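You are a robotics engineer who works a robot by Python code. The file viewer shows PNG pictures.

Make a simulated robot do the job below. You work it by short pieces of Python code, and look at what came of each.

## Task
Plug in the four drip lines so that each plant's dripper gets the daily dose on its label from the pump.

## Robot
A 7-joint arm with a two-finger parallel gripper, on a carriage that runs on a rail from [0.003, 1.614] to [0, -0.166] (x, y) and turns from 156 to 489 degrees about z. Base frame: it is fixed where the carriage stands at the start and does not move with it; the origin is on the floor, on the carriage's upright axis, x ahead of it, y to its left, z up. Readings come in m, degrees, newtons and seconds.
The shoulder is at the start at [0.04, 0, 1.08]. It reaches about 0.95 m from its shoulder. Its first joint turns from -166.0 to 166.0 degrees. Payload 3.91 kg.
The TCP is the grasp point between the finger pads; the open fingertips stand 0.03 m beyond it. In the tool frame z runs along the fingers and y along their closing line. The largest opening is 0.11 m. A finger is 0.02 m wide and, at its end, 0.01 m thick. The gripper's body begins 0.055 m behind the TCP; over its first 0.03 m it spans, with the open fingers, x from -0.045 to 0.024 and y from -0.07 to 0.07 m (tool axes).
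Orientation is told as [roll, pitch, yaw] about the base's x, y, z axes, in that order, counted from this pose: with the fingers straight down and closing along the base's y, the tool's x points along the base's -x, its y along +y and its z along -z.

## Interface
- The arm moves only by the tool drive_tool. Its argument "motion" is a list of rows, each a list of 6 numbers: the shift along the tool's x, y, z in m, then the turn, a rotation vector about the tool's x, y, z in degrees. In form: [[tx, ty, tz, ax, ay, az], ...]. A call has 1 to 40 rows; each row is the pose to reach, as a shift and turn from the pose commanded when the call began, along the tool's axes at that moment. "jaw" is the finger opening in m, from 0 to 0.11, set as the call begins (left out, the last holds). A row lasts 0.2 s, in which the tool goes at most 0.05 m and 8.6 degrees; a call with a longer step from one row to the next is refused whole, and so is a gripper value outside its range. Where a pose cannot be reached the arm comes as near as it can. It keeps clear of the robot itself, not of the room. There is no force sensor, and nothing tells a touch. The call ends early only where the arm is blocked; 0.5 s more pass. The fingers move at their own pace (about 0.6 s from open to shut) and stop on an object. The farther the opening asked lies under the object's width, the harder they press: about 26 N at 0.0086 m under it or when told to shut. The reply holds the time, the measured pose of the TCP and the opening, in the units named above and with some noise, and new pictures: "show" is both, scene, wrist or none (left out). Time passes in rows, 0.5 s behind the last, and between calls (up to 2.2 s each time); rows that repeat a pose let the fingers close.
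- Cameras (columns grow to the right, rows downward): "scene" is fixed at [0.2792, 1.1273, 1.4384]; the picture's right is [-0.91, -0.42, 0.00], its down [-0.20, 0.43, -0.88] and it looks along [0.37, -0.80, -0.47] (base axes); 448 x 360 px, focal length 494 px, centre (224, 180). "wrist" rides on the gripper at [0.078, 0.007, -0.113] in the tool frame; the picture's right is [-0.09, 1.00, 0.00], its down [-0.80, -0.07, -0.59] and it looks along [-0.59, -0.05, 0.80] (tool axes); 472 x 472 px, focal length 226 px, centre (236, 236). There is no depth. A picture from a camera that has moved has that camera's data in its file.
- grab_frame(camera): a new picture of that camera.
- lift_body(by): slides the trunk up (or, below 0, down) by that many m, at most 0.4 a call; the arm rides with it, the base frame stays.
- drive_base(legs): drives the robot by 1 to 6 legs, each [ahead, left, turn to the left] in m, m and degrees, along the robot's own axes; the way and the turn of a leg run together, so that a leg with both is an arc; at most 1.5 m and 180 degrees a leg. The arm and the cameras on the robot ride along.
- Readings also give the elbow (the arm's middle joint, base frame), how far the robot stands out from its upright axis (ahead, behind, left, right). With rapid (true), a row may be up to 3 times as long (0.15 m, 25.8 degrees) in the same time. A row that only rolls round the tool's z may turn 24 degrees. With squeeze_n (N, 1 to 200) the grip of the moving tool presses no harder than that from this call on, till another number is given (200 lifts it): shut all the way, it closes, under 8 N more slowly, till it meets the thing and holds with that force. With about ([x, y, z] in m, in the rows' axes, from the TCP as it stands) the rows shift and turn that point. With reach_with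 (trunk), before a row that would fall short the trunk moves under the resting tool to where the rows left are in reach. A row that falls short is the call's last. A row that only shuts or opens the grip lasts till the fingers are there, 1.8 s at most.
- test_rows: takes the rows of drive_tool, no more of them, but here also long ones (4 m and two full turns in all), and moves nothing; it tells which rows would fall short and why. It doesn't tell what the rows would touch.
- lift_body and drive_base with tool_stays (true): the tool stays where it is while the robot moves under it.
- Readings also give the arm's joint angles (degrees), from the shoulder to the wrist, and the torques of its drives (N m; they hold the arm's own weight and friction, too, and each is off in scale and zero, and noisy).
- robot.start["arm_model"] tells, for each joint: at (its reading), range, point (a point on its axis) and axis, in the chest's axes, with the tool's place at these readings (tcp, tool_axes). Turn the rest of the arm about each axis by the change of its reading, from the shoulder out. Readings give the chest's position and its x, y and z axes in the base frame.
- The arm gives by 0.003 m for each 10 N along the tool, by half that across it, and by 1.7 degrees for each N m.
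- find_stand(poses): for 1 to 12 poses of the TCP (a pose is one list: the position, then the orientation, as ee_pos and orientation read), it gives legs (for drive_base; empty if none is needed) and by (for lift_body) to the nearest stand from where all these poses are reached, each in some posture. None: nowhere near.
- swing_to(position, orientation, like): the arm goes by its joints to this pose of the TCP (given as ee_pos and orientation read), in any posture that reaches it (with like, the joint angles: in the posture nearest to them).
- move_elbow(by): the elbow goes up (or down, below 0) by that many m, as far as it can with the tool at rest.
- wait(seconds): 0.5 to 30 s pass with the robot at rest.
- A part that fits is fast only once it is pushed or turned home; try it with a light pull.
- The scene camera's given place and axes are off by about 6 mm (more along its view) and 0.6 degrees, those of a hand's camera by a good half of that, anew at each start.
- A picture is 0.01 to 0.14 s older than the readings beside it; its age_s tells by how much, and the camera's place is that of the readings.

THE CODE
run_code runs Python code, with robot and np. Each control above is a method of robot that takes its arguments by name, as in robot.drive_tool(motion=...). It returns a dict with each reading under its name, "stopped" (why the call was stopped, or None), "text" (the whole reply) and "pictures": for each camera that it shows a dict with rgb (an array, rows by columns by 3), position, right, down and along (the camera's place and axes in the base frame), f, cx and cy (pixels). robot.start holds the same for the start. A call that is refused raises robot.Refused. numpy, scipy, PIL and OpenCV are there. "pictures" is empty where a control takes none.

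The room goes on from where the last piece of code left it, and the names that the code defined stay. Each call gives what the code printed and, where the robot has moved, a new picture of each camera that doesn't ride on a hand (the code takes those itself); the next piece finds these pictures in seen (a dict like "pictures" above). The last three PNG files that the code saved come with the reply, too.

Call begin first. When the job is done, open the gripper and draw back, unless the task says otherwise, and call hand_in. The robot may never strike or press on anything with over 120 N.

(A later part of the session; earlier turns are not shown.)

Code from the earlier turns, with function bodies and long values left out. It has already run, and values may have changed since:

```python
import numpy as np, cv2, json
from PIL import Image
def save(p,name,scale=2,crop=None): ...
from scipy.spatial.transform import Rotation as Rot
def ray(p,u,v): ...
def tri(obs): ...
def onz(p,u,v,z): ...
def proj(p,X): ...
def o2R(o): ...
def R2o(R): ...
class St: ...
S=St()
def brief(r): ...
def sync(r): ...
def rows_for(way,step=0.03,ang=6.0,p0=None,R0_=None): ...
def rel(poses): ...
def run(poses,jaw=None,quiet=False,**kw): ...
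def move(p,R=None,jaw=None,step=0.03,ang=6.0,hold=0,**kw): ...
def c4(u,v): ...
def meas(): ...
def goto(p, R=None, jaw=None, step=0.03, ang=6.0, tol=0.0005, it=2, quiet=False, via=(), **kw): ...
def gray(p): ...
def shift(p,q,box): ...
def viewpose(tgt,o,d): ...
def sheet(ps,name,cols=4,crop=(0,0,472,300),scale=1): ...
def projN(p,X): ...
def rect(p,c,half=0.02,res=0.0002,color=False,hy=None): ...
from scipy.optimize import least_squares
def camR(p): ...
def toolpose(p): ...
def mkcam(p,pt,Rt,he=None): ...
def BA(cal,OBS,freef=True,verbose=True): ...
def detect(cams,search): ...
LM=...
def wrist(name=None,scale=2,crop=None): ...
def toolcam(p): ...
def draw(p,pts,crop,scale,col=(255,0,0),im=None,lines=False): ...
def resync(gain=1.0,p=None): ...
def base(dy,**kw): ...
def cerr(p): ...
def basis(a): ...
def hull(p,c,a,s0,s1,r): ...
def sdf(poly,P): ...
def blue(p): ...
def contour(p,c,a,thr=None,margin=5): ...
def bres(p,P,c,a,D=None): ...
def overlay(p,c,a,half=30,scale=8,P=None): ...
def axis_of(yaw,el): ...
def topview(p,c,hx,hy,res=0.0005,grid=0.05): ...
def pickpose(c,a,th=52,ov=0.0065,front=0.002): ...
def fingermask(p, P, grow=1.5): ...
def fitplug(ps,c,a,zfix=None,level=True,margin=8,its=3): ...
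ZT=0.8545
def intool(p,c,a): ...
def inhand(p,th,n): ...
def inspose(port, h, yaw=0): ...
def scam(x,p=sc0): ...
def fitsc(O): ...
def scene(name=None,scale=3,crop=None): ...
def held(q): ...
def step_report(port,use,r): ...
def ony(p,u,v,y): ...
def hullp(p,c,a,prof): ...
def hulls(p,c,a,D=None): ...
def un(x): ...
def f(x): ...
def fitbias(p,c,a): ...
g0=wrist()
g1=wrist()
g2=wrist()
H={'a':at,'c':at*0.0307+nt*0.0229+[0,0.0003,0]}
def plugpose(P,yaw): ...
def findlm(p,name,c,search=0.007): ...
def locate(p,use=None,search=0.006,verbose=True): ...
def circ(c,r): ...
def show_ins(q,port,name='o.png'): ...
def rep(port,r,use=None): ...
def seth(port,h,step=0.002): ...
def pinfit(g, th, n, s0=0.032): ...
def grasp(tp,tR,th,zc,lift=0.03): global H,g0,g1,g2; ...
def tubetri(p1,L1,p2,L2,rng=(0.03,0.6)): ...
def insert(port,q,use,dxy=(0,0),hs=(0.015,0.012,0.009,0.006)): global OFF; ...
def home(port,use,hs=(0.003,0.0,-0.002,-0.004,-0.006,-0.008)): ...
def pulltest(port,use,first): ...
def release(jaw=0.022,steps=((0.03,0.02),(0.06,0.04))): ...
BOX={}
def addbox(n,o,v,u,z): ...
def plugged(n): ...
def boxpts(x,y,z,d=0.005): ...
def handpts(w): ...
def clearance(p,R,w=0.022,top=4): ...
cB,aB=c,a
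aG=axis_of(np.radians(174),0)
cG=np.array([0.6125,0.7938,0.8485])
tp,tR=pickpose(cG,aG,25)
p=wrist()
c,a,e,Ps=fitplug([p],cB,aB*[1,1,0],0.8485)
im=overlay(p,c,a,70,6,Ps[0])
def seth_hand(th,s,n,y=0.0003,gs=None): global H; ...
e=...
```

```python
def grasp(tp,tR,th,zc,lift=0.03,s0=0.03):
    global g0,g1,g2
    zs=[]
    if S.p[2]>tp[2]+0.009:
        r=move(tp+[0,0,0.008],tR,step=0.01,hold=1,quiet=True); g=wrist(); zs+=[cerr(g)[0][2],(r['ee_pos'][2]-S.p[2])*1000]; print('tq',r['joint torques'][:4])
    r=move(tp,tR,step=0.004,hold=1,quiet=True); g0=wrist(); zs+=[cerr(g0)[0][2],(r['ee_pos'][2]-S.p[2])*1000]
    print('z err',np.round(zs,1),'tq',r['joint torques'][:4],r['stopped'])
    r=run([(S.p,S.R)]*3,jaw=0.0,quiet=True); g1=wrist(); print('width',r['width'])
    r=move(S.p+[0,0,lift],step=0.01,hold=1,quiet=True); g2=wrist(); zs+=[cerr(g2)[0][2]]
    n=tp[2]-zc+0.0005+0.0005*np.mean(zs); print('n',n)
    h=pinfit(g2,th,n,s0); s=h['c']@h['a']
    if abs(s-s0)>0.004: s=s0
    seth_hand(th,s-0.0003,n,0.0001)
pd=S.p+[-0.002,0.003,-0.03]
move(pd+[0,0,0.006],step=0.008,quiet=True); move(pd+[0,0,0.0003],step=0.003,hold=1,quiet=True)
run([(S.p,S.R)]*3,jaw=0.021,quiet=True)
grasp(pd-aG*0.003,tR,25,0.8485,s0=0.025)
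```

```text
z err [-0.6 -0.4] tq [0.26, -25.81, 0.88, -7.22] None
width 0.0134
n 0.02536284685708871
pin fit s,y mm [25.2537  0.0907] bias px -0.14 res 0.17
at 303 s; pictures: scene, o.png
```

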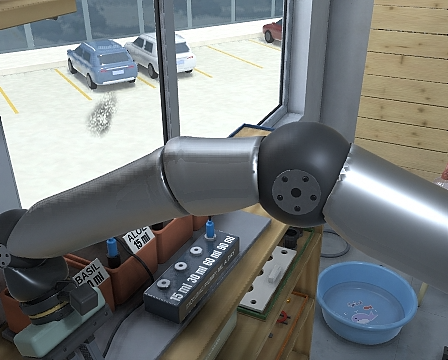

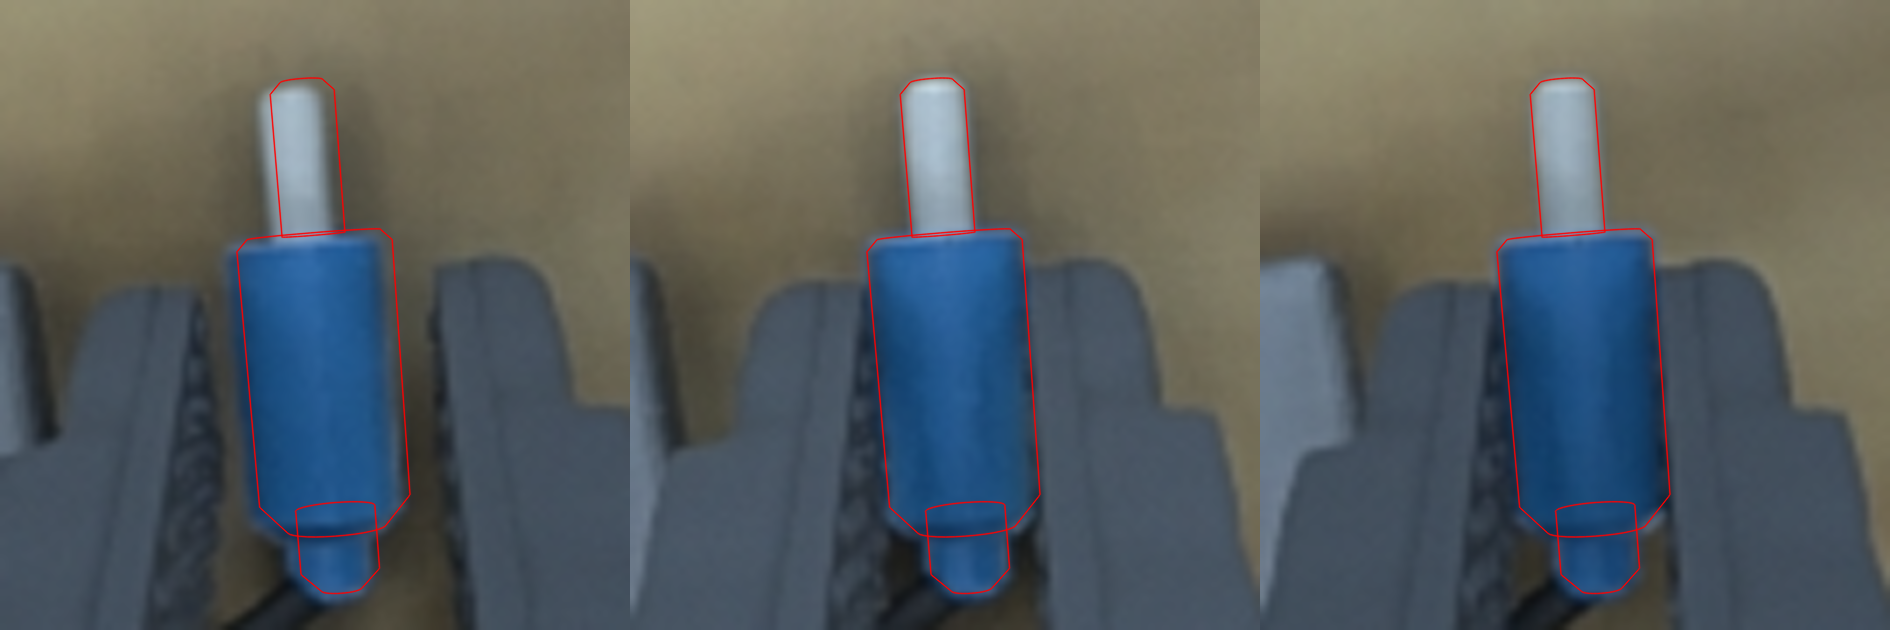

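```python
r=move([0.62,0.75,0.98],step=0.012,quiet=True)
r=move([0.60,0.71,1.03],o2R([0,-20,-6]),step=0.012,ang=4,quiet=True); Ss=[scene()]; Ws=[wrist()]
for P,yw in [([0.61,0.68,1.00],-10),([0.635,0.62,0.98],-10)]:
    r=move(*plugpose(P,yw),step=0.008,ang=4,hold=2); Ss.append(scene()); Ws.append(wrist())
sheet(Ss,'s.png',3,(0,60,260,360),2.5); sheet(Ws,'w.png',3,(0,0,472,300),1.35)
q=locate(Ws[-1]); print(cerr(q))
```

```text
t 310.7 pos [0.5859, 0.6851, 1.0258] ori [-0.5, -65.0, -9.8] w 0.0134 q [-58.1, 38.6, -62.9, 133.0, -6.7, -35.6, 40.8] stopped None
   err mm [0.9 0.8 0.8] deg [-0.21  0.04 -0.25]
t 313.0 pos [0.6102, 0.6241, 1.0048] ori [-0.5, -65.0, -9.7] w 0.0134 q [-43.5, 42.0, -57.4, 129.0, -14.4, -41.9, 44.1] stopped None
   err mm [ 0.2 -0.2 -0.2] deg [-0.21  0.04 -0.15]
loc [('p60', 0.98, [0.06, 0.02]), ('p30', 0.99, [-0.1, 0.05]), ('p15', 0.98, [0.05, -0.08])] shift [ 0.2  1.8 -0.7] [-0.04  0.    0.06]
(array([0.6, 0.5, 0.9]), array([-0.13, -0.09, -0.14]))
at 313 s; pictures: scene, s.png, w.png
```

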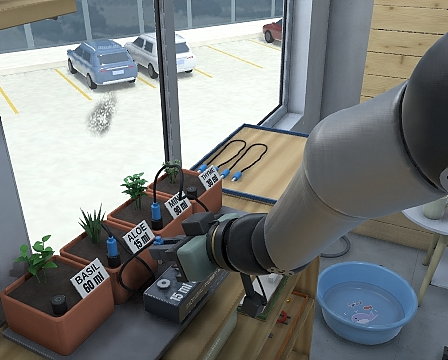

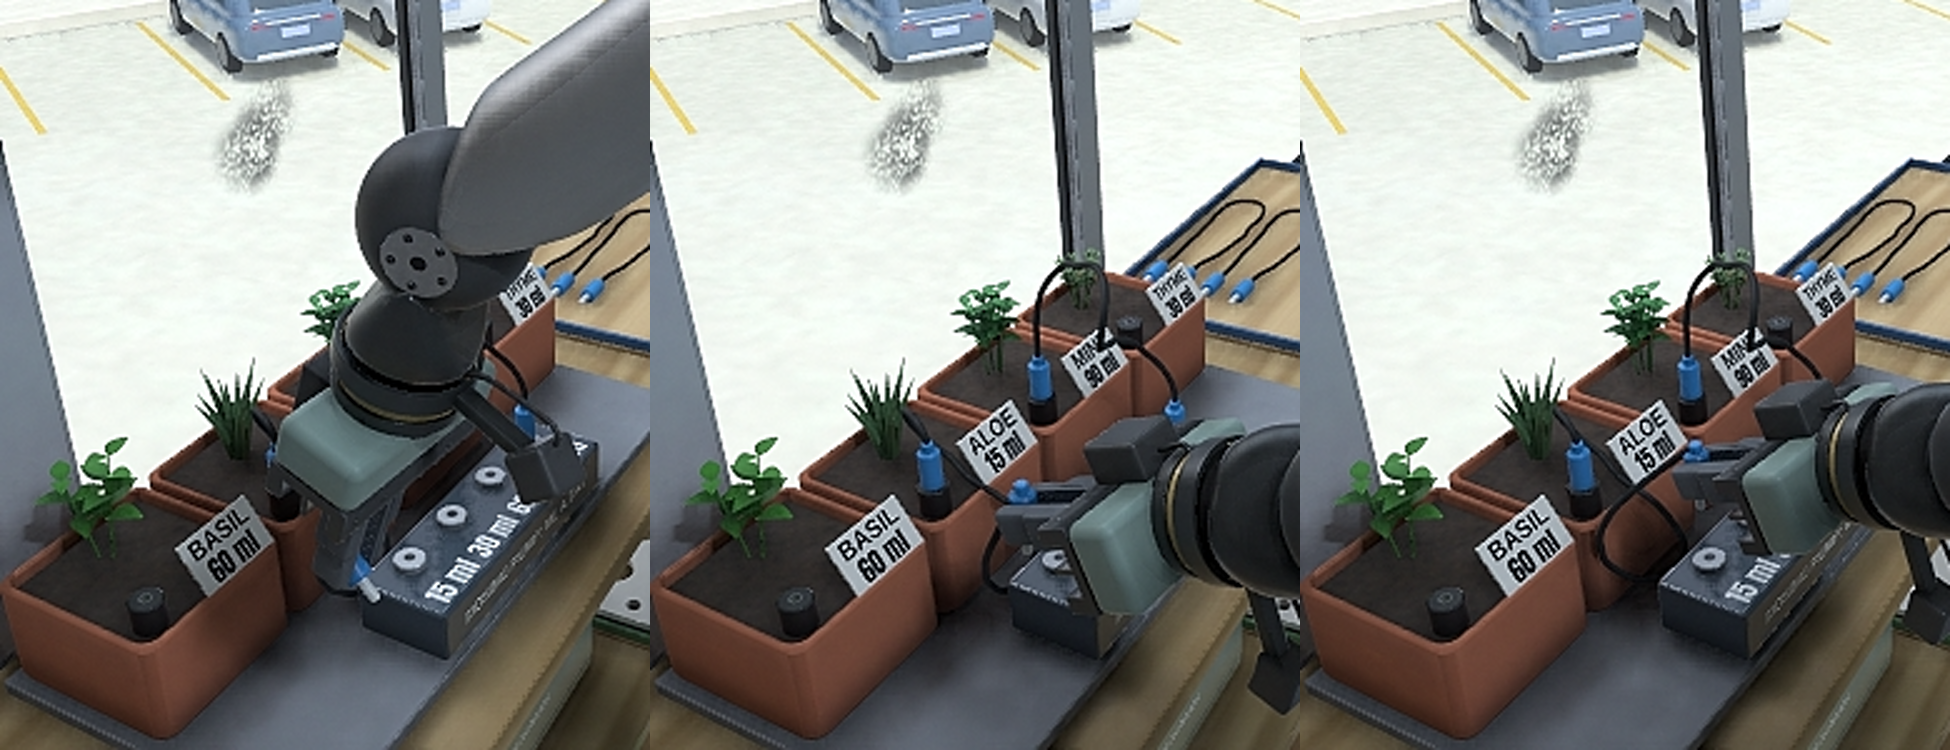

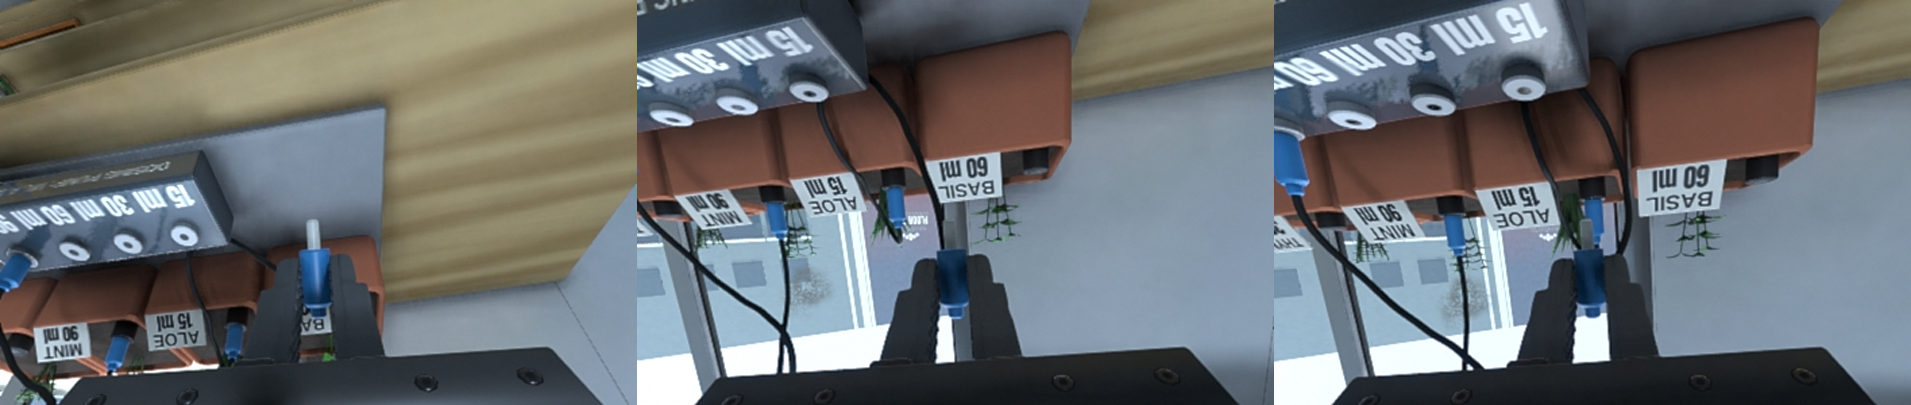

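```python
save(Ss[-1],'s.png',9,(85,200,205,320)); save(Ws[-1],'w.png',5,(140,40,320,260))
```

```text
at 313 s; pictures: s.png, w.png
```

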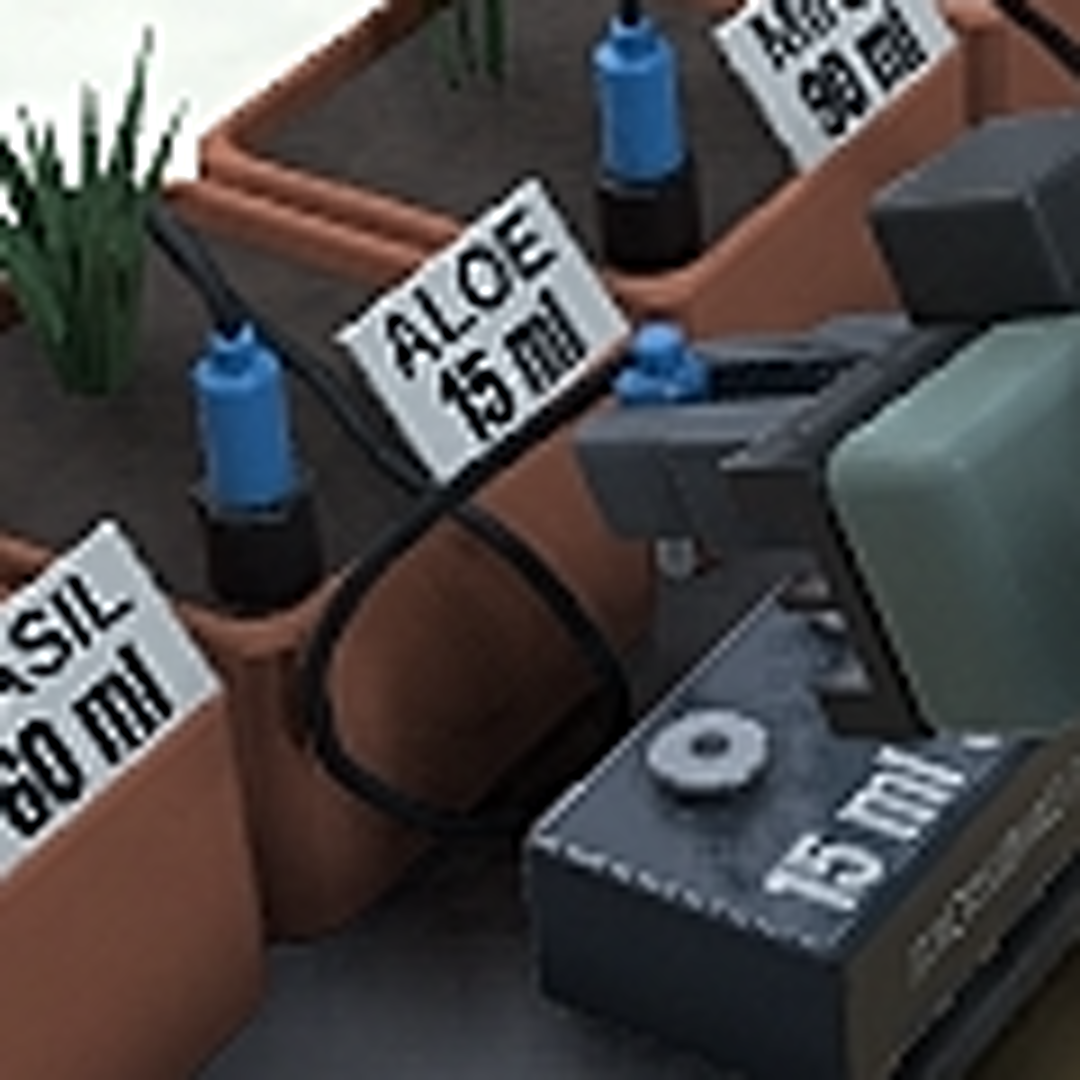

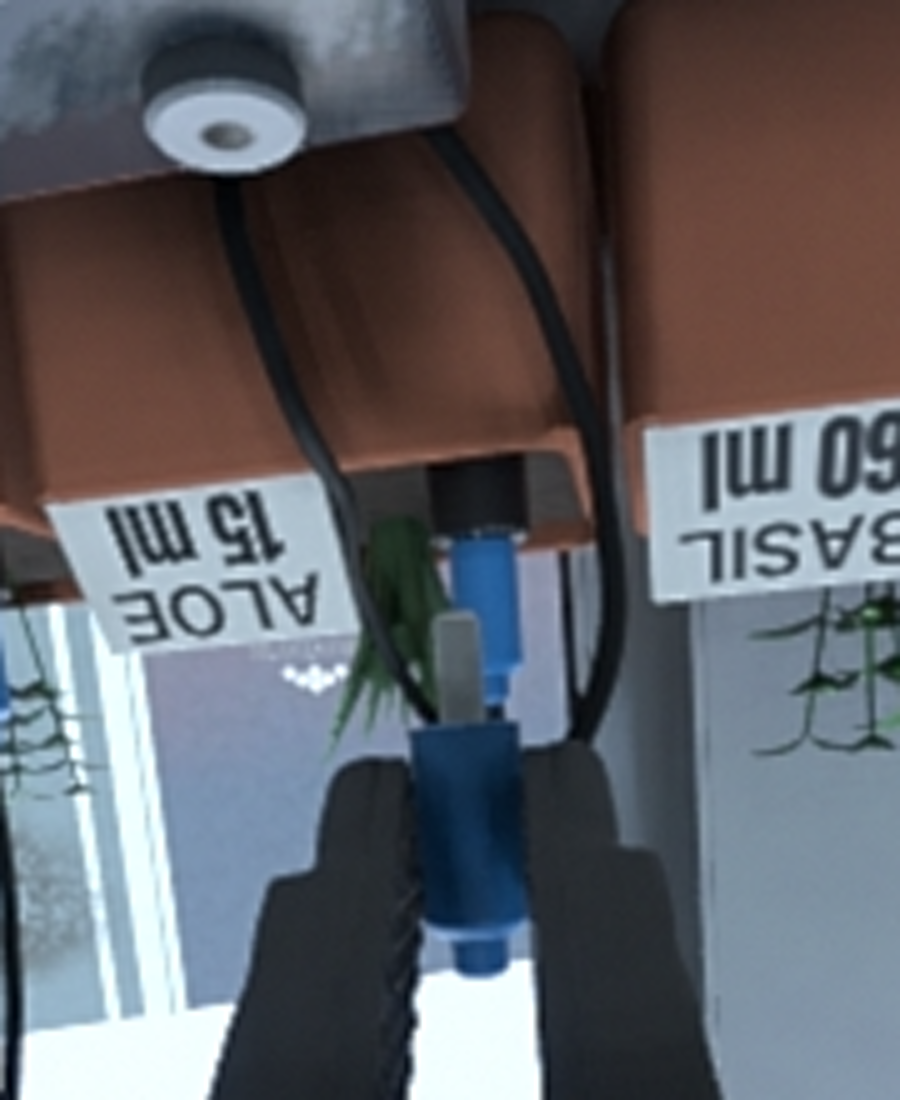

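```python
S.p=q['pt'].copy(); S.R=q['Rt'].copy()
tp,tR=inspose('p15',0.0,-10); print(clearance(tp,tR,0.0135))
r=move(*inspose('p15',0.05,-10),step=0.006,hold=2,quiet=True)
p=wrist(); q=locate(p); print(cerr(q)); w_a=p
c,a=held(q); d=LM['p15']-c; print(d); d[2]+=0.022
r=move(S.p+d,step=0.005,hold=2); print(r['joint torques'])
p=wrist(); q=locate(p); print(cerr(q)); show_ins(q,'p15')
sheet([w_a,p],'w.png',2,(0,0,472,300),2)
```

```text
[(8.6, 'finger', 'pump'), (46.9, 'body', 'pump'), (50.6, 'finger', 'mat'), (55.9, 'finger', 'aloe pot')]
loc [('p60', 0.97, [-0.03, -0.0]), ('p30', 0.98, [0.05, 0.04]), ('p15', 0.98, [-0.02, -0.03])] shift [0.2 0.3 0.2] [-0.02 -0.   -0.  ]
(array([ 0.7,  0.4, -0.7]), array([-0.18,  0.04, -0.15]))
[-0.0007 -0.0002 -0.0493]
t 317.0 pos [0.6274, 0.5931, 0.9453] ori [-0.4, -65.1, -9.7] w 0.0134 q [-34.7, 52.2, -52.0, 125.0, -12.5, -49.6, 46.1] stopped None
   err mm [-0.1  0.  -0.7] deg [-0.18 -0.07 -0.06]
[0.32, -16.62, -6.59, -4.02, 0.52, -0.72, 0.05]
no landmarks
(array([-0.5, -0. ,  0.4]), array([-0.33,  0.01, -0.29]))
front face - port mm [-1.3 -0.6 23.1] axis [-0.0002 -0.0058 -1.    ]
at 317 s; pictures: scene, o.png, w.png
```

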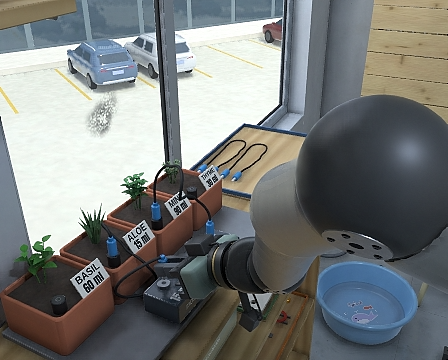

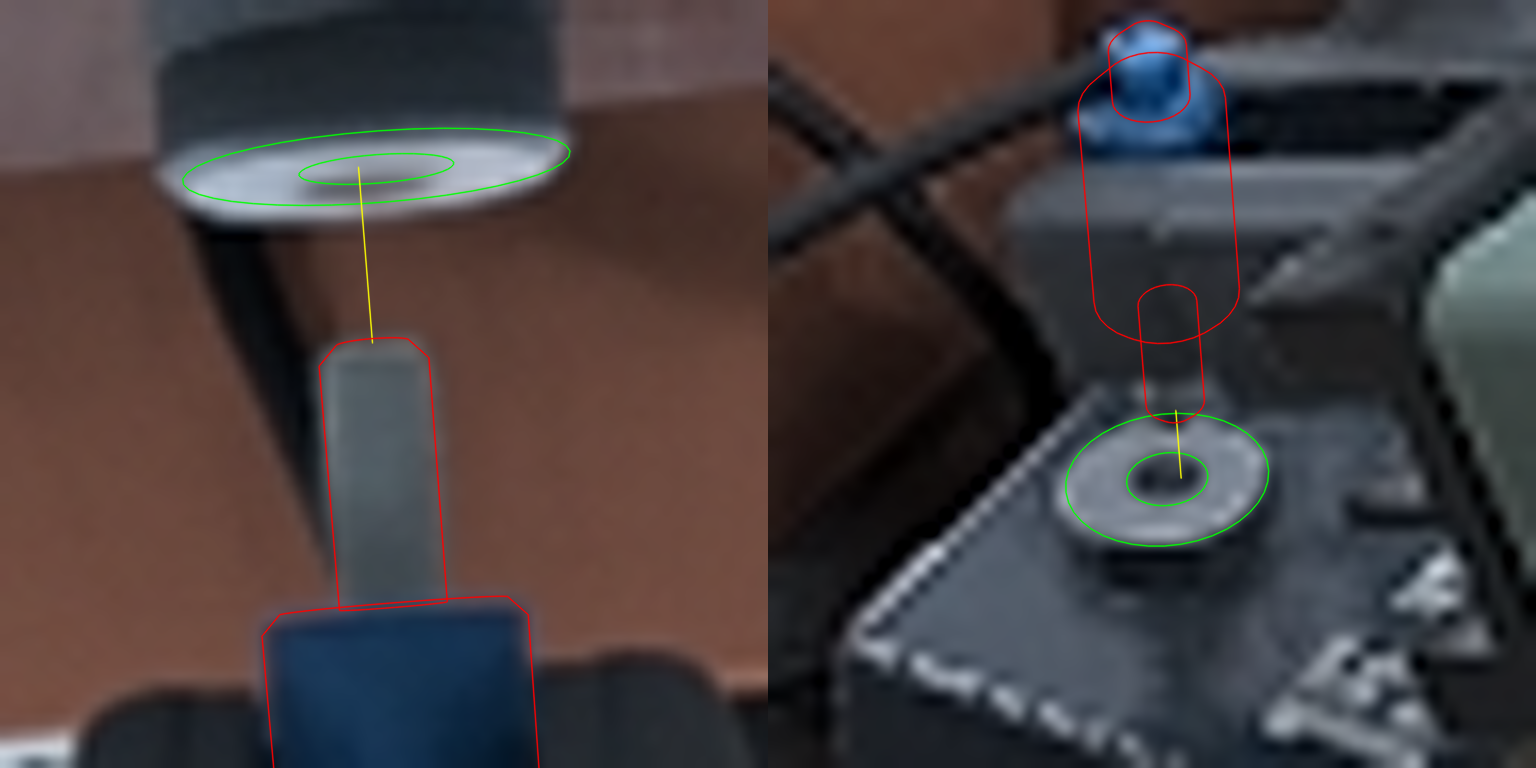

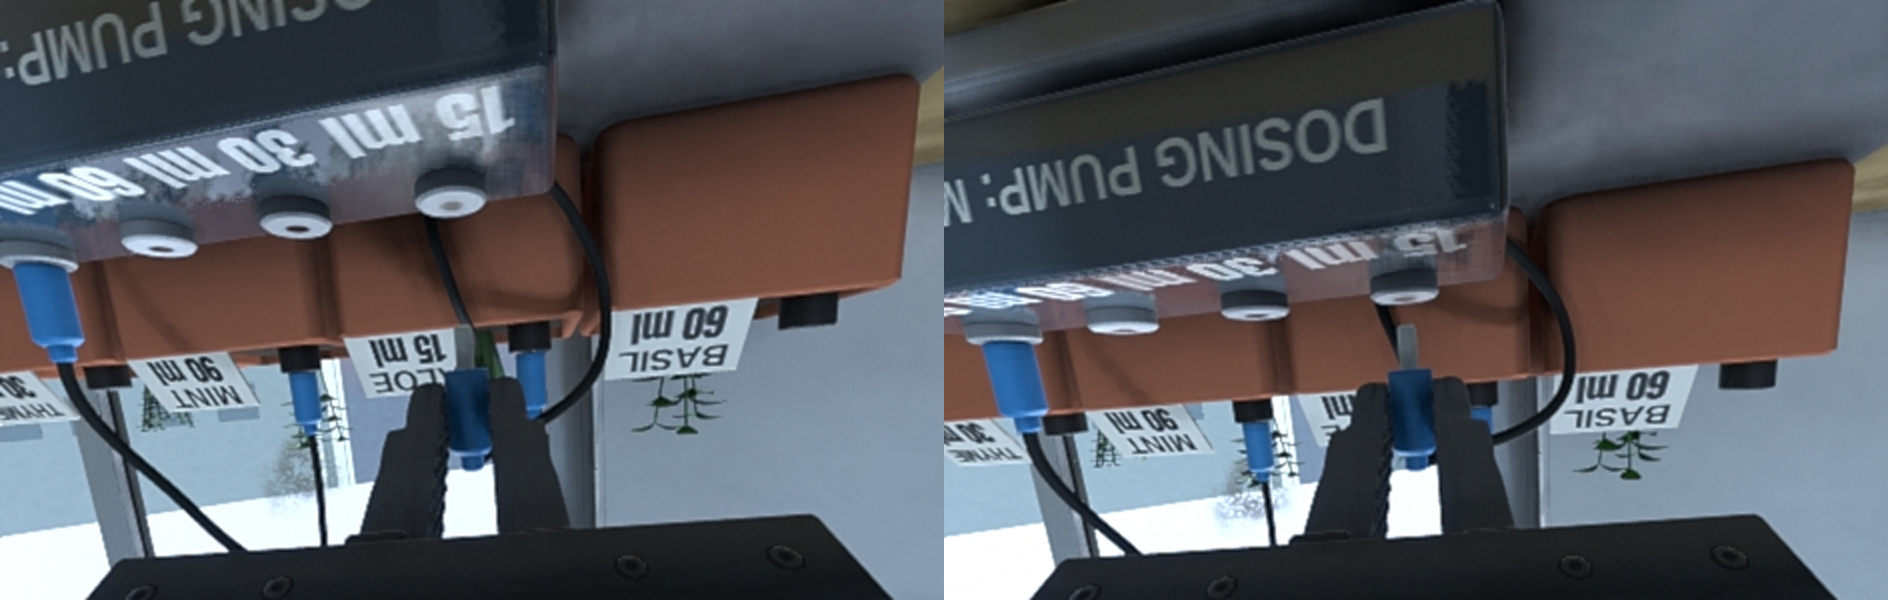

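```python
def locate_low(p,use,init=None,verbose=True):
    q=p if init is None else mkcam(p,init,p['Rt'])
    G=cv2.resize(gray(p),None,fx=4,fy=4,interpolation=cv2.INTER_CUBIC)
    O=[]
    for n in use:
        uv=projN(q,np.array(circ(LM[n],0.0105))); x0,y0=np.floor(uv.min(0)-3).astype(int); x1,y1=np.ceil(uv.max(0)+3).astype(int)
        T=np.zeros(((y1-y0)*4,(x1-x0)*4),np.uint8)
        for rr,col in ((0.0105,255),(0.0036,90)):
            cv2.fillPoly(T,[np.round(((projN(q,np.array(circ(LM[n],rr)))-[x0,y0])*4-0.5)*16).astype(np.int32)],col,cv2.LINE_AA,4)
        T=cv2.GaussianBlur(T.astype(np.float32),(0,0),2.5); m=16
        if x0*4-m<0 or y0*4-m<0: continue
        sc=cv2.matchTemplate(G[y0*4-m:y1*4+m,x0*4-m:x1*4+m],T,cv2.TM_CCOEFF_NORMED); i,j=np.unravel_index(sc.argmax(),sc.shape)
        if not(0<i<2*m and 0<j<2*m) or sc[i,j]<0.7: continue
        sub=lambda a,b,c:0.5*(a-c)/(a-2*b+c)
        O.append((n,proj(q,LM[n])+np.array([j-m+sub(*sc[i,j-1:j+2]),i-m+sub(*sc[i-1:i+2,j])])/4,sc[i,j]))
    if not O: return dict(q,nlm=0)
    p0=q['pt']; cam=lambda x: mkcam(p,p0+x[:3],Rot.from_rotvec(x[3:]).as_matrix()@p['Rt'])
    f=lambda x: np.concatenate([(proj(cam(x),LM[n])-uv)/0.15 for n,uv,_ in O]+[x[:3]/0.001,x[3:]/np.radians(0.08)])
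    so=least_squares(f,np.zeros(6),x_scale=0.001); q=cam(so.x); q['nlm']=len(O)
    if verbose: print('low',[(n,round(float(s_),2),np.round(proj(q,LM[n])-uv,2).tolist()) for n,uv,s_ in O],'shift',np.round(so.x[:3]*1000,1))
    return q
qa=locate_low(w_a,['p15','p30','p60']); print((held(qa)[0]-LM['p15'])*1000)
q=locate_low(p,['p15','p30','p60'],S.p+np.array([0.0007,0.0004,-0.0007])); show_ins(q,'p15')
```

```text
low [('p15', 0.94, [0.0, 0.03]), ('p30', 0.92, [0.02, -0.07]), ('p60', 0.91, [-0.01, 0.05])] shift [0.1 0.4 0.8]
[ 0.6706  0.2989 49.8679]
low [('p15', 0.94, [-0.08, 0.03]), ('p30', 0.91, [0.21, -0.08]), ('p60', 0.91, [-0.13, 0.06])] shift [-0.4  0.   0.5]
front face - port mm [-0.4 -0.1 22.5] axis [-0.0002 -0.0059 -1.    ]
at 317 s; pictures: o.png
```

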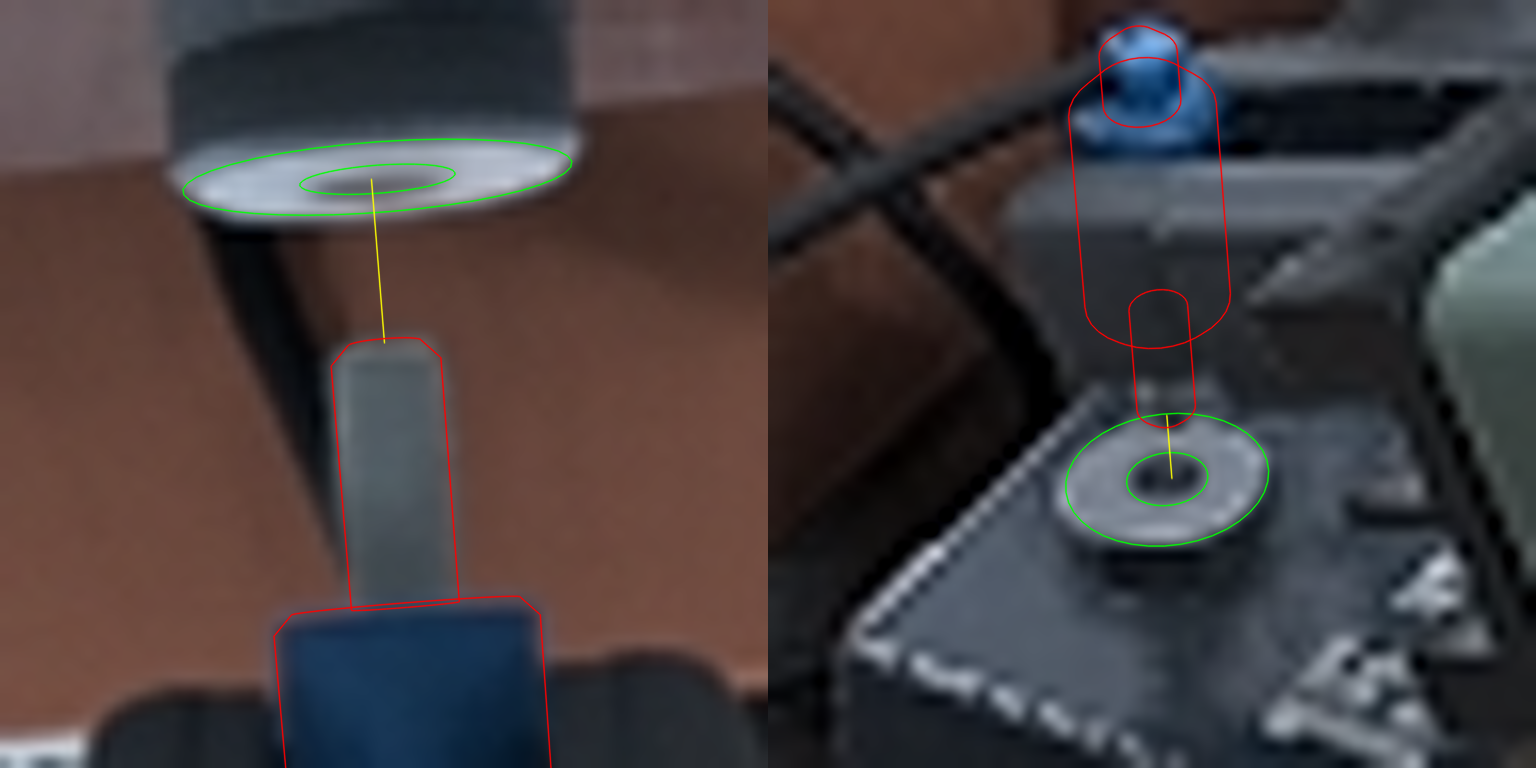

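```python
use=['p30','p60']
Q,ok=insert('p15',q,use,dxy=(0.0003,0))
if ok: Q+=home('p15',use)
sheet(Q,'g.png',5,(195,140,275,240),4.7)
```

```text
cmd h 15.0 | face-port [ 1.1  0.1 15.3] lag 0.3 lm 0 tq [0.84, -16.84, -6.51, -3.81] 0.0134 None
cmd h 12.0 | face-port [ 0. -1. 12.] lag -0.0 lm 0 tq [0.77, -16.62, -6.32, -3.29] 0.0134 None
cmd h 9.0 | face-port [ 1.1 -0.8 10.6] lag 1.6 lm 0 tq [0.37, -16.21, -6.02, -2.59] 0.0134 None
cmd h 6.0 | face-port [-0.4 -0.5  6.2] lag 0.2 lm 0 tq [1.42, -15.88, -5.81, -2.74] 0.0134 None
cmd h 3.0 | face-port [ 0.5 -0.5  5.2] lag 2.2 lm 0 tq [0.48, -14.32, -4.6, -1.95] 0.0134 None
cmd h 0.0 | face-port [-0.2 -1.9  4.3] lag 4.3 lm 0 tq [0.46, -12.26, -2.81, -0.46] 0.0134 None
cmd h -2.0 | face-port [-0.  -0.6  1. ] lag 3.0 lm 0 tq [0.66, -13.82, -3.98, -1.57] 0.0134 None
cmd h -4.0 | face-port [-0.1 -1.6  0.4] lag 4.4 lm 0 tq [0.47, -13.65, -3.72, -0.65] 0.0134 None
cmd h -6.0 | face-port [ 1.1 -0.9  0.8] lag 6.8 lm 0 tq [1.03, -10.85, -1.64, 0.18] 0.0134 None
cmd h -8.0 | face-port [-0.5 -0.2 -0.5] lag 7.5 lm 0 tq [0.71, -9.19, -0.07, 1.15] 0.0134 None
at 325 s; pictures: scene, g.png
```

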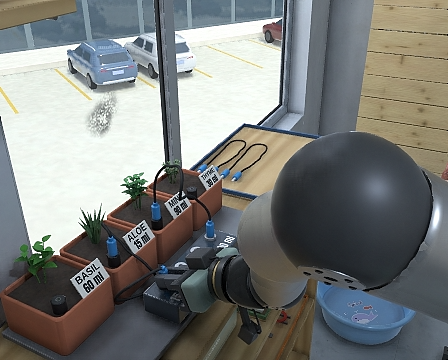

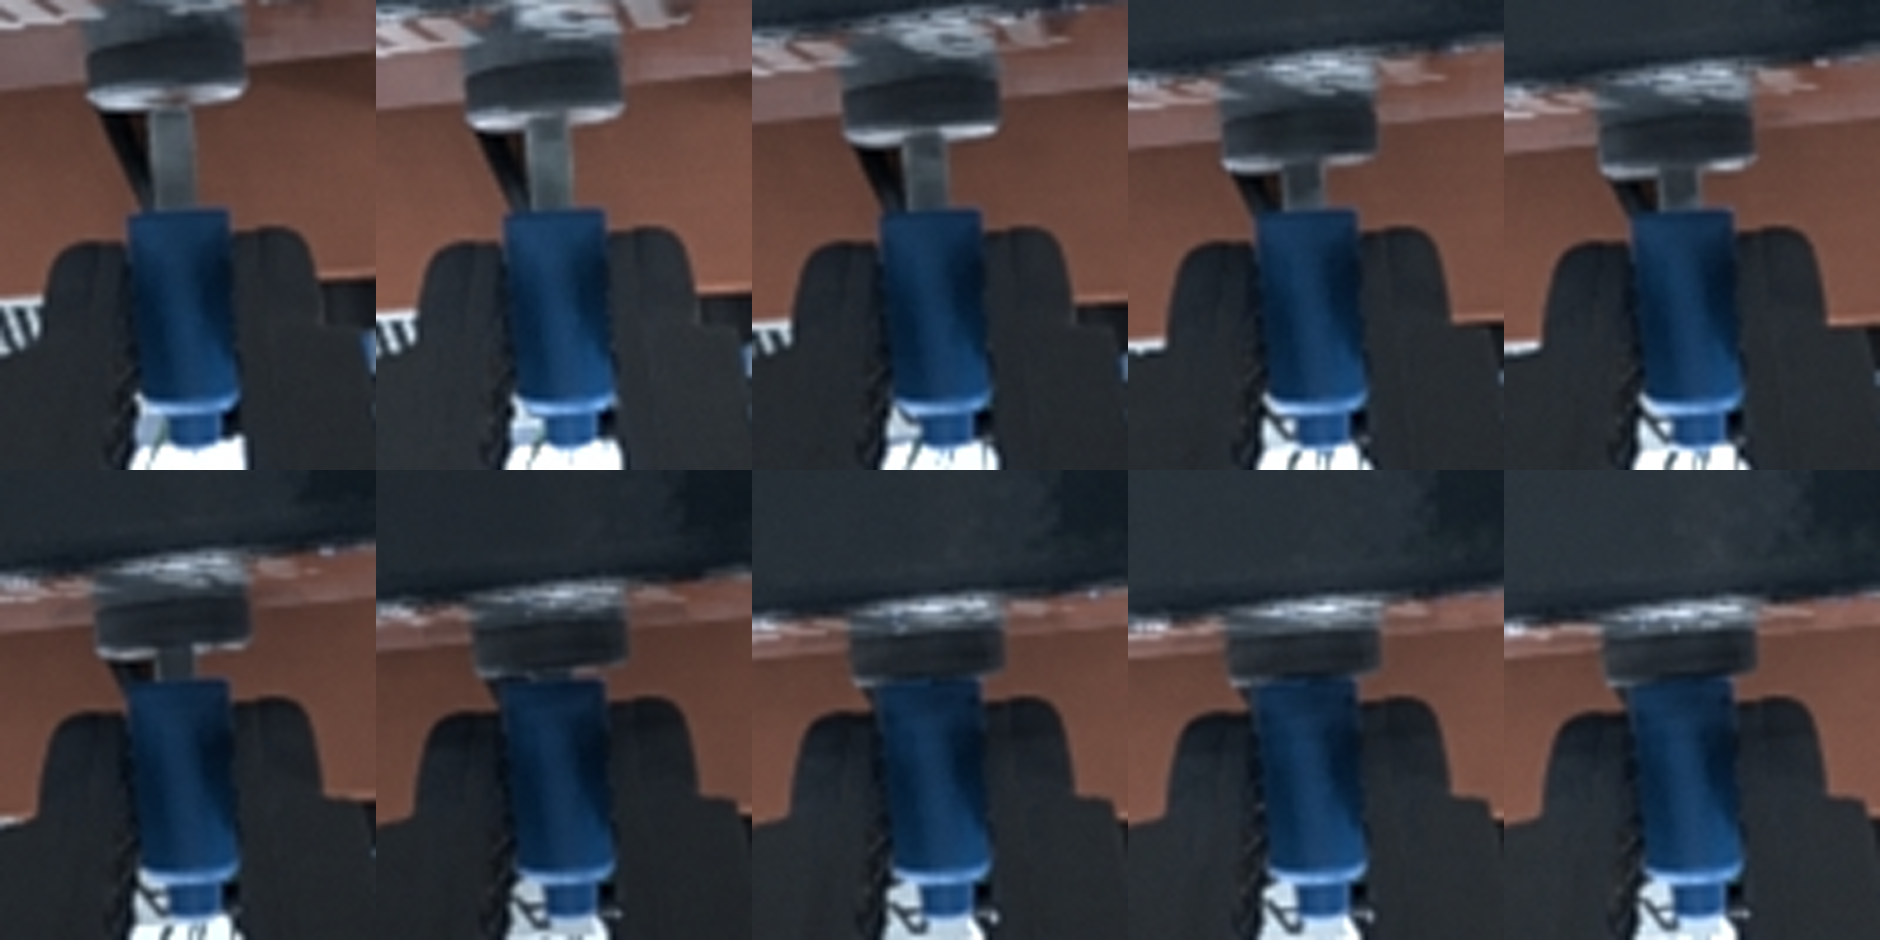

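```python
pulltest('p15',use,Q[-1]); release(0.026,((0.035,0.015),(0.06,0.07))); plugged('p15')
r=move([0.50,0.56,1.10],o2R([0,-35,0]),step=0.02,hold=2)
p=wrist('w.png',3,(0,0,472,300)); q=locate(p)
r=move([0.50,0.40,1.12],o2R([0,-20,0]),step=0.02); base(-0.55)
s=scene('s.png',4,(0,100,340,360))
```

```text
cmd h 2.5 | face-port [ 0.4 -1.3 -0.6] lag -3.1 lm 0 tq [0.12, -20.65, -8.59, -4.37] 0.0134 None
cmd h -6.0 | face-port [ 0.7  1.1 -0. ] lag 6.0 lm 0 tq [0.43, -12.65, -2.99, -0.82] 0.0134 None
cmd h -0.5 | face-port [ 0.1 -0.1 -0.3] lag 0.2 lm 0 tq [1.11, -16.54, -6.0, -2.68] 0.0134 None
t 335.6 pos [0.4995, 0.5607, 1.1001] ori [0.0, -35.0, -0.2] w 0.0254 q [-42.8, 5.1, -65.7, 125.3, -138.2, -24.6, 125.5] stopped None
   err mm [-0.5  0.7  0.1] deg [ 0.  -0.  -0.2]
loc [('p60', 0.99, [-0.05, 0.0]), ('p30', 0.99, [0.05, -0.03]), ('basil', 0.95, [-0.04, 0.05])] shift [-0.7 -0.2 -0.4] [ 0.01  0.02 -0.03]
t 337.9 pos [0.4995, 0.401, 1.1196] ori [0.2, -20.0, 0.1] w 0.0254 q [-11.1, 27.0, -63.3, 100.3, -134.6, -59.8, 113.1] stopped None
   err mm [-0.5  1.  -0.4] deg [0.19 0.   0.17]
t 341.2 pos [0.4963, -0.1491, 1.1187] ori [0.2, -20.0, -0.3] w 0.0254 q [-11.2, 26.9, -63.3, 100.4, -134.6, -59.6, 113.1] stopped None
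[-0.0035, 0.1309, 0.7] [0.0002, 0.1326, 1.0786]
at 341 s; pictures: scene, g.png, w.png, s.png
```

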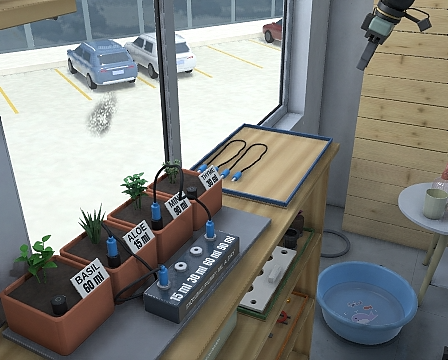

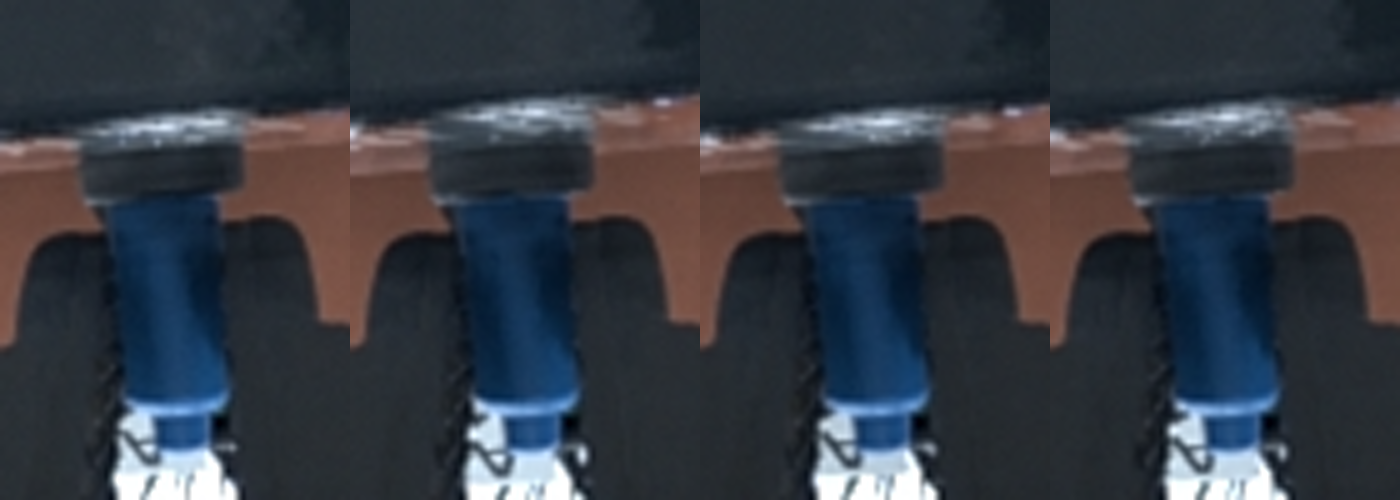

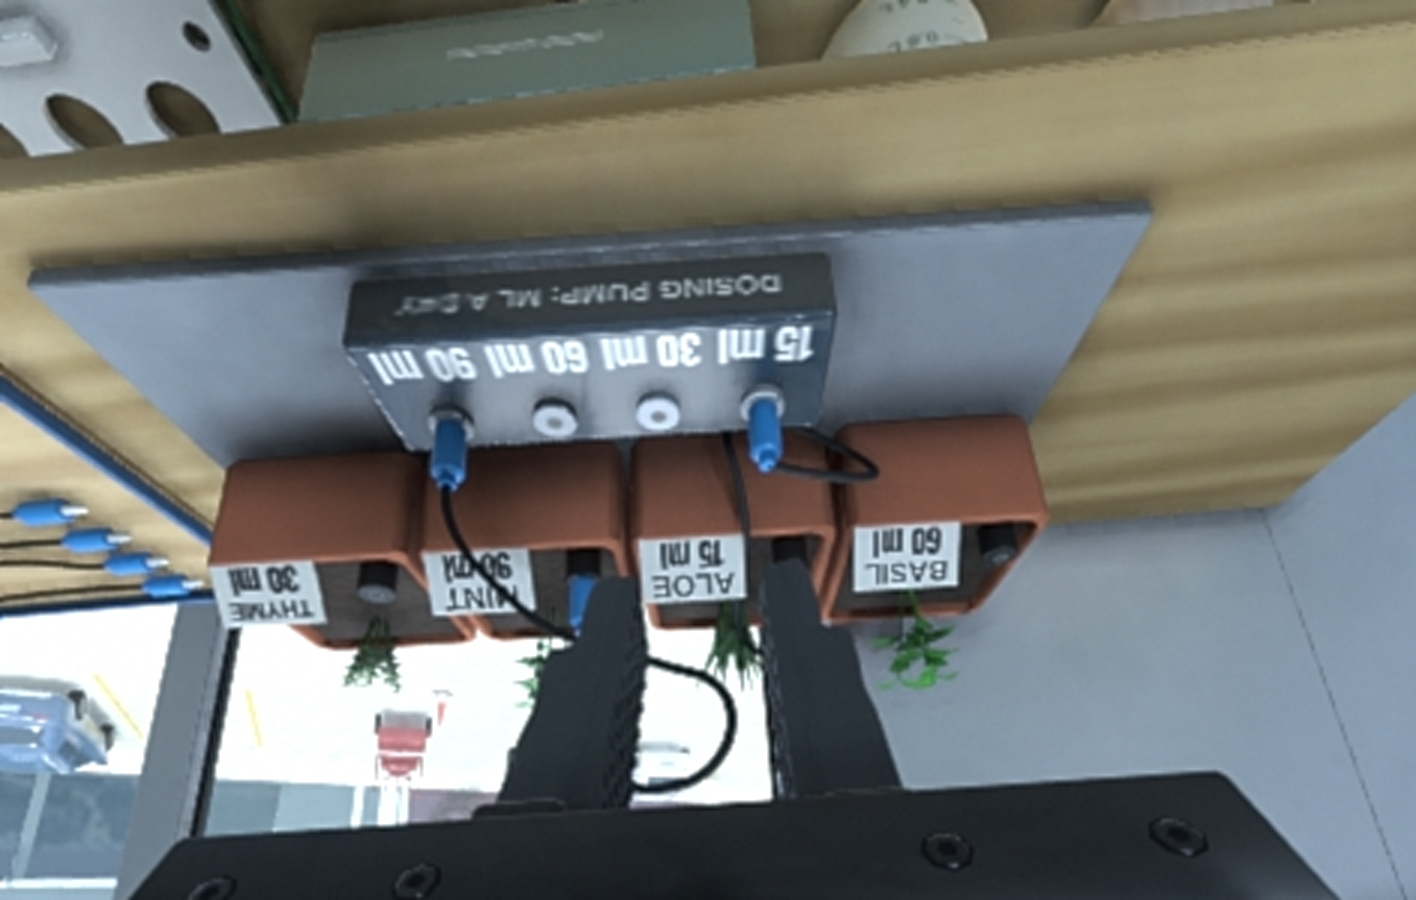

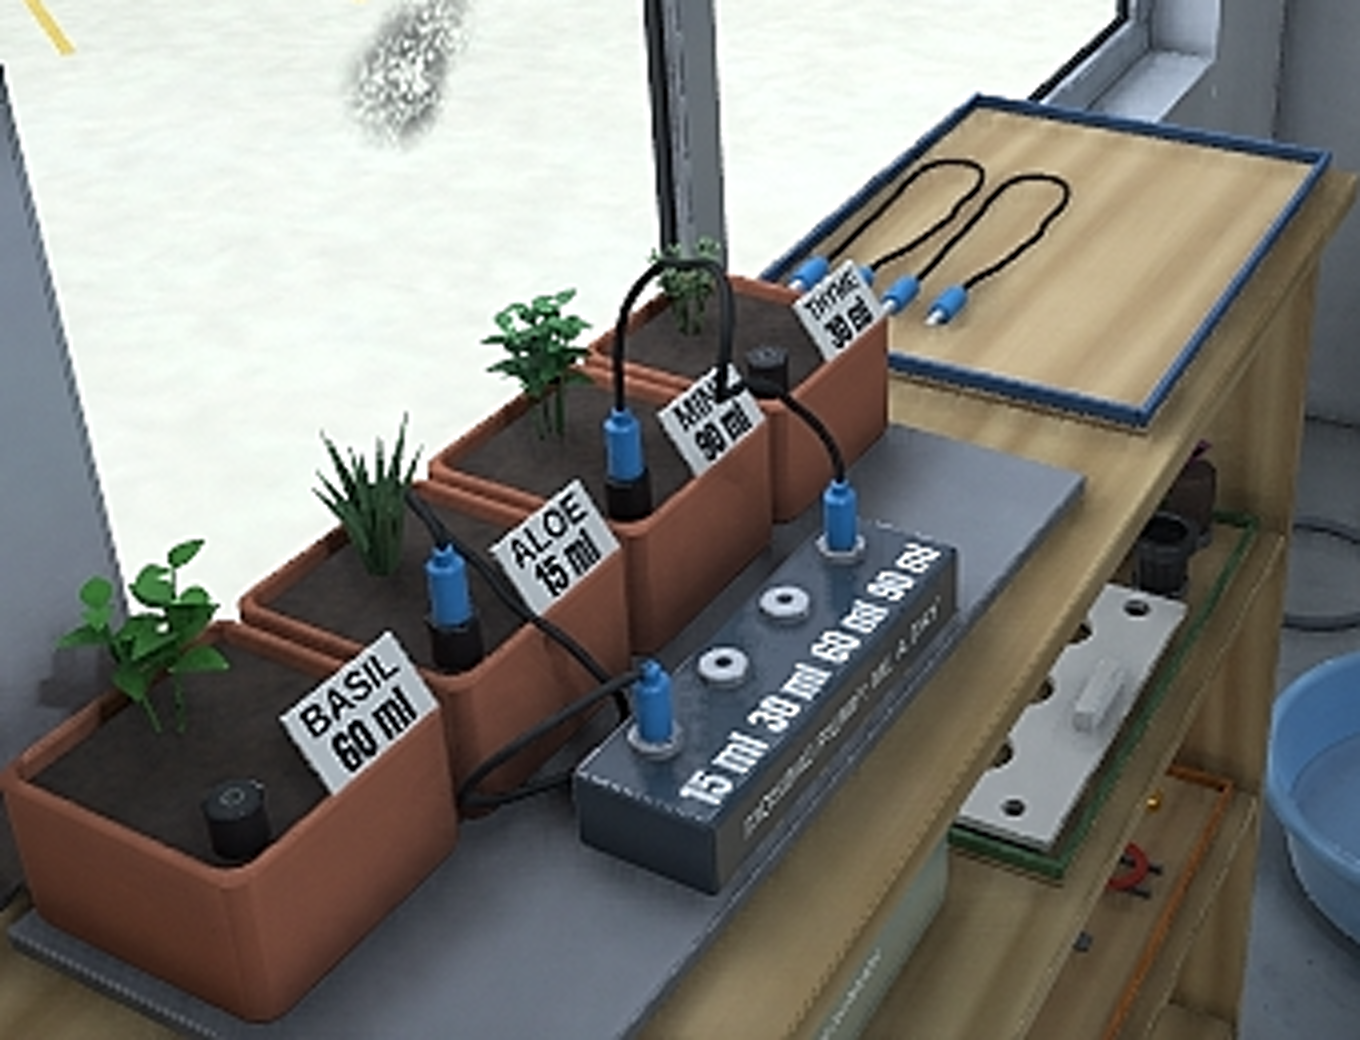

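```python
r=move([0.46,0.10,1.18],o2R([0,0,0]),step=0.03)
base(-0.11)
cA=np.array([0.732,0.1274,ZT]); aA=np.array([0,1.,0])
tp,tR=pickpose(cA,aA,50)
print(robot.test_rows(motion=rel([(tp+[-0.08,0,0.12],tR),(tp+[0,0,0.03],tR),(tp,tR)]))['text'])
```

```text
t 343.5 pos [0.4593, 0.1015, 1.1811] ori [0.0, -0.2, 0.3] w 0.0254 q [-64.0, 36.2, -98.6, 102.9, -144.1, -84.5, 139.9] stopped None
   err mm [-0.7  1.5  1.1] deg [ 0.  -0.2  0.3]
t 344.9 pos [0.4602, -0.0063, 1.1796] ori [0.0, 0.0, 0.4] w 0.0254 q [-64.0, 36.2, -98.6, 102.9, -144.1, -84.5, 139.9] stopped None
[0.0015, 0.0241, 0.8] [0.0007, 0.0247, 1.0785]
would fall short: row 1, 2, 3 (row 1: joint 6, 7 at its end (1 is at the shoulder); short by 0.151 m and 53.0 degrees; another posture of the arm reaches the last pose; with reach_with the robot looks for a place from which the rows are in reach)
at 345 s; pictures: scene
```

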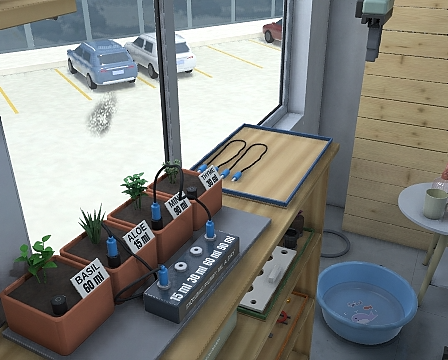

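```python
r=robot.swing_to(position=[0.44,0.0,1.22],orientation=[0,0,0],like=[0,5,0,100,0,75,0]); S.last=r; brief(r)
S.p=np.array([0.44,0.0,1.22]); S.R=o2R([0,0,0]); print(cerr(wrist()))
print(robot.test_rows(motion=rel([(tp+[-0.08,0,0.12],tR),(tp+[0,0,0.03],tR),(tp,tR)]))['text'])
```

```text
t 352.0 pos [0.4402, 0.0001, 1.2207] ori [-0.3, 0.0, -0.2] w 0.0254 q [5.0, 0.3, 0.9, 100.9, -0.3, 78.8, -3.1] stopped None
(array([-0.6, -1. ,  0.3]), array([-0.27, -0.03, -0.3 ]))
every row is in reach
at 352 s; pictures: scene
```

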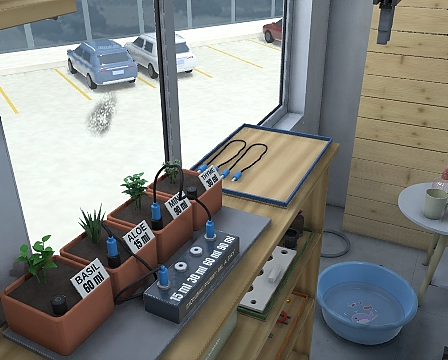

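```python
r=move(tp+[-0.08,0,0.12],tR,jaw=0.023,quiet=True)
r=move(tp+[0,0,0.03],tR,step=0.015,hold=1)
p=wrist(); print(cerr(p))
c,a,e,Ps=fitplug([p],cA,aA,ZT); print(c,a,e,'rel',c-p['pt'],'want',cA-tp)
Image.fromarray(overlay(p,c,a,70,6,Ps[0])).save('o.png')
```

```text
t 358.0 pos [0.7307, 0.0963, 0.9044] ori [0.0, 50.1, -90.0] w 0.0227 q [8.1, 68.1, 0.7, 52.5, 51.2, 75.6, 62.1] stopped None
   err mm [-1.3  0.3 -0.5] deg [ 0.1 -0.   0. ]
(array([-1.7, -0.6, -1.1]), array([ 0.12,  0.11, -0.07]))
[0.7319 0.1275 0.8545] [-0.0049  1.     -0.    ] 0.1600155285915354 rel [ 0.0016  0.0321 -0.0494] want [ 0.      0.0314 -0.0204]
at 358 s; pictures: scene, o.png
```

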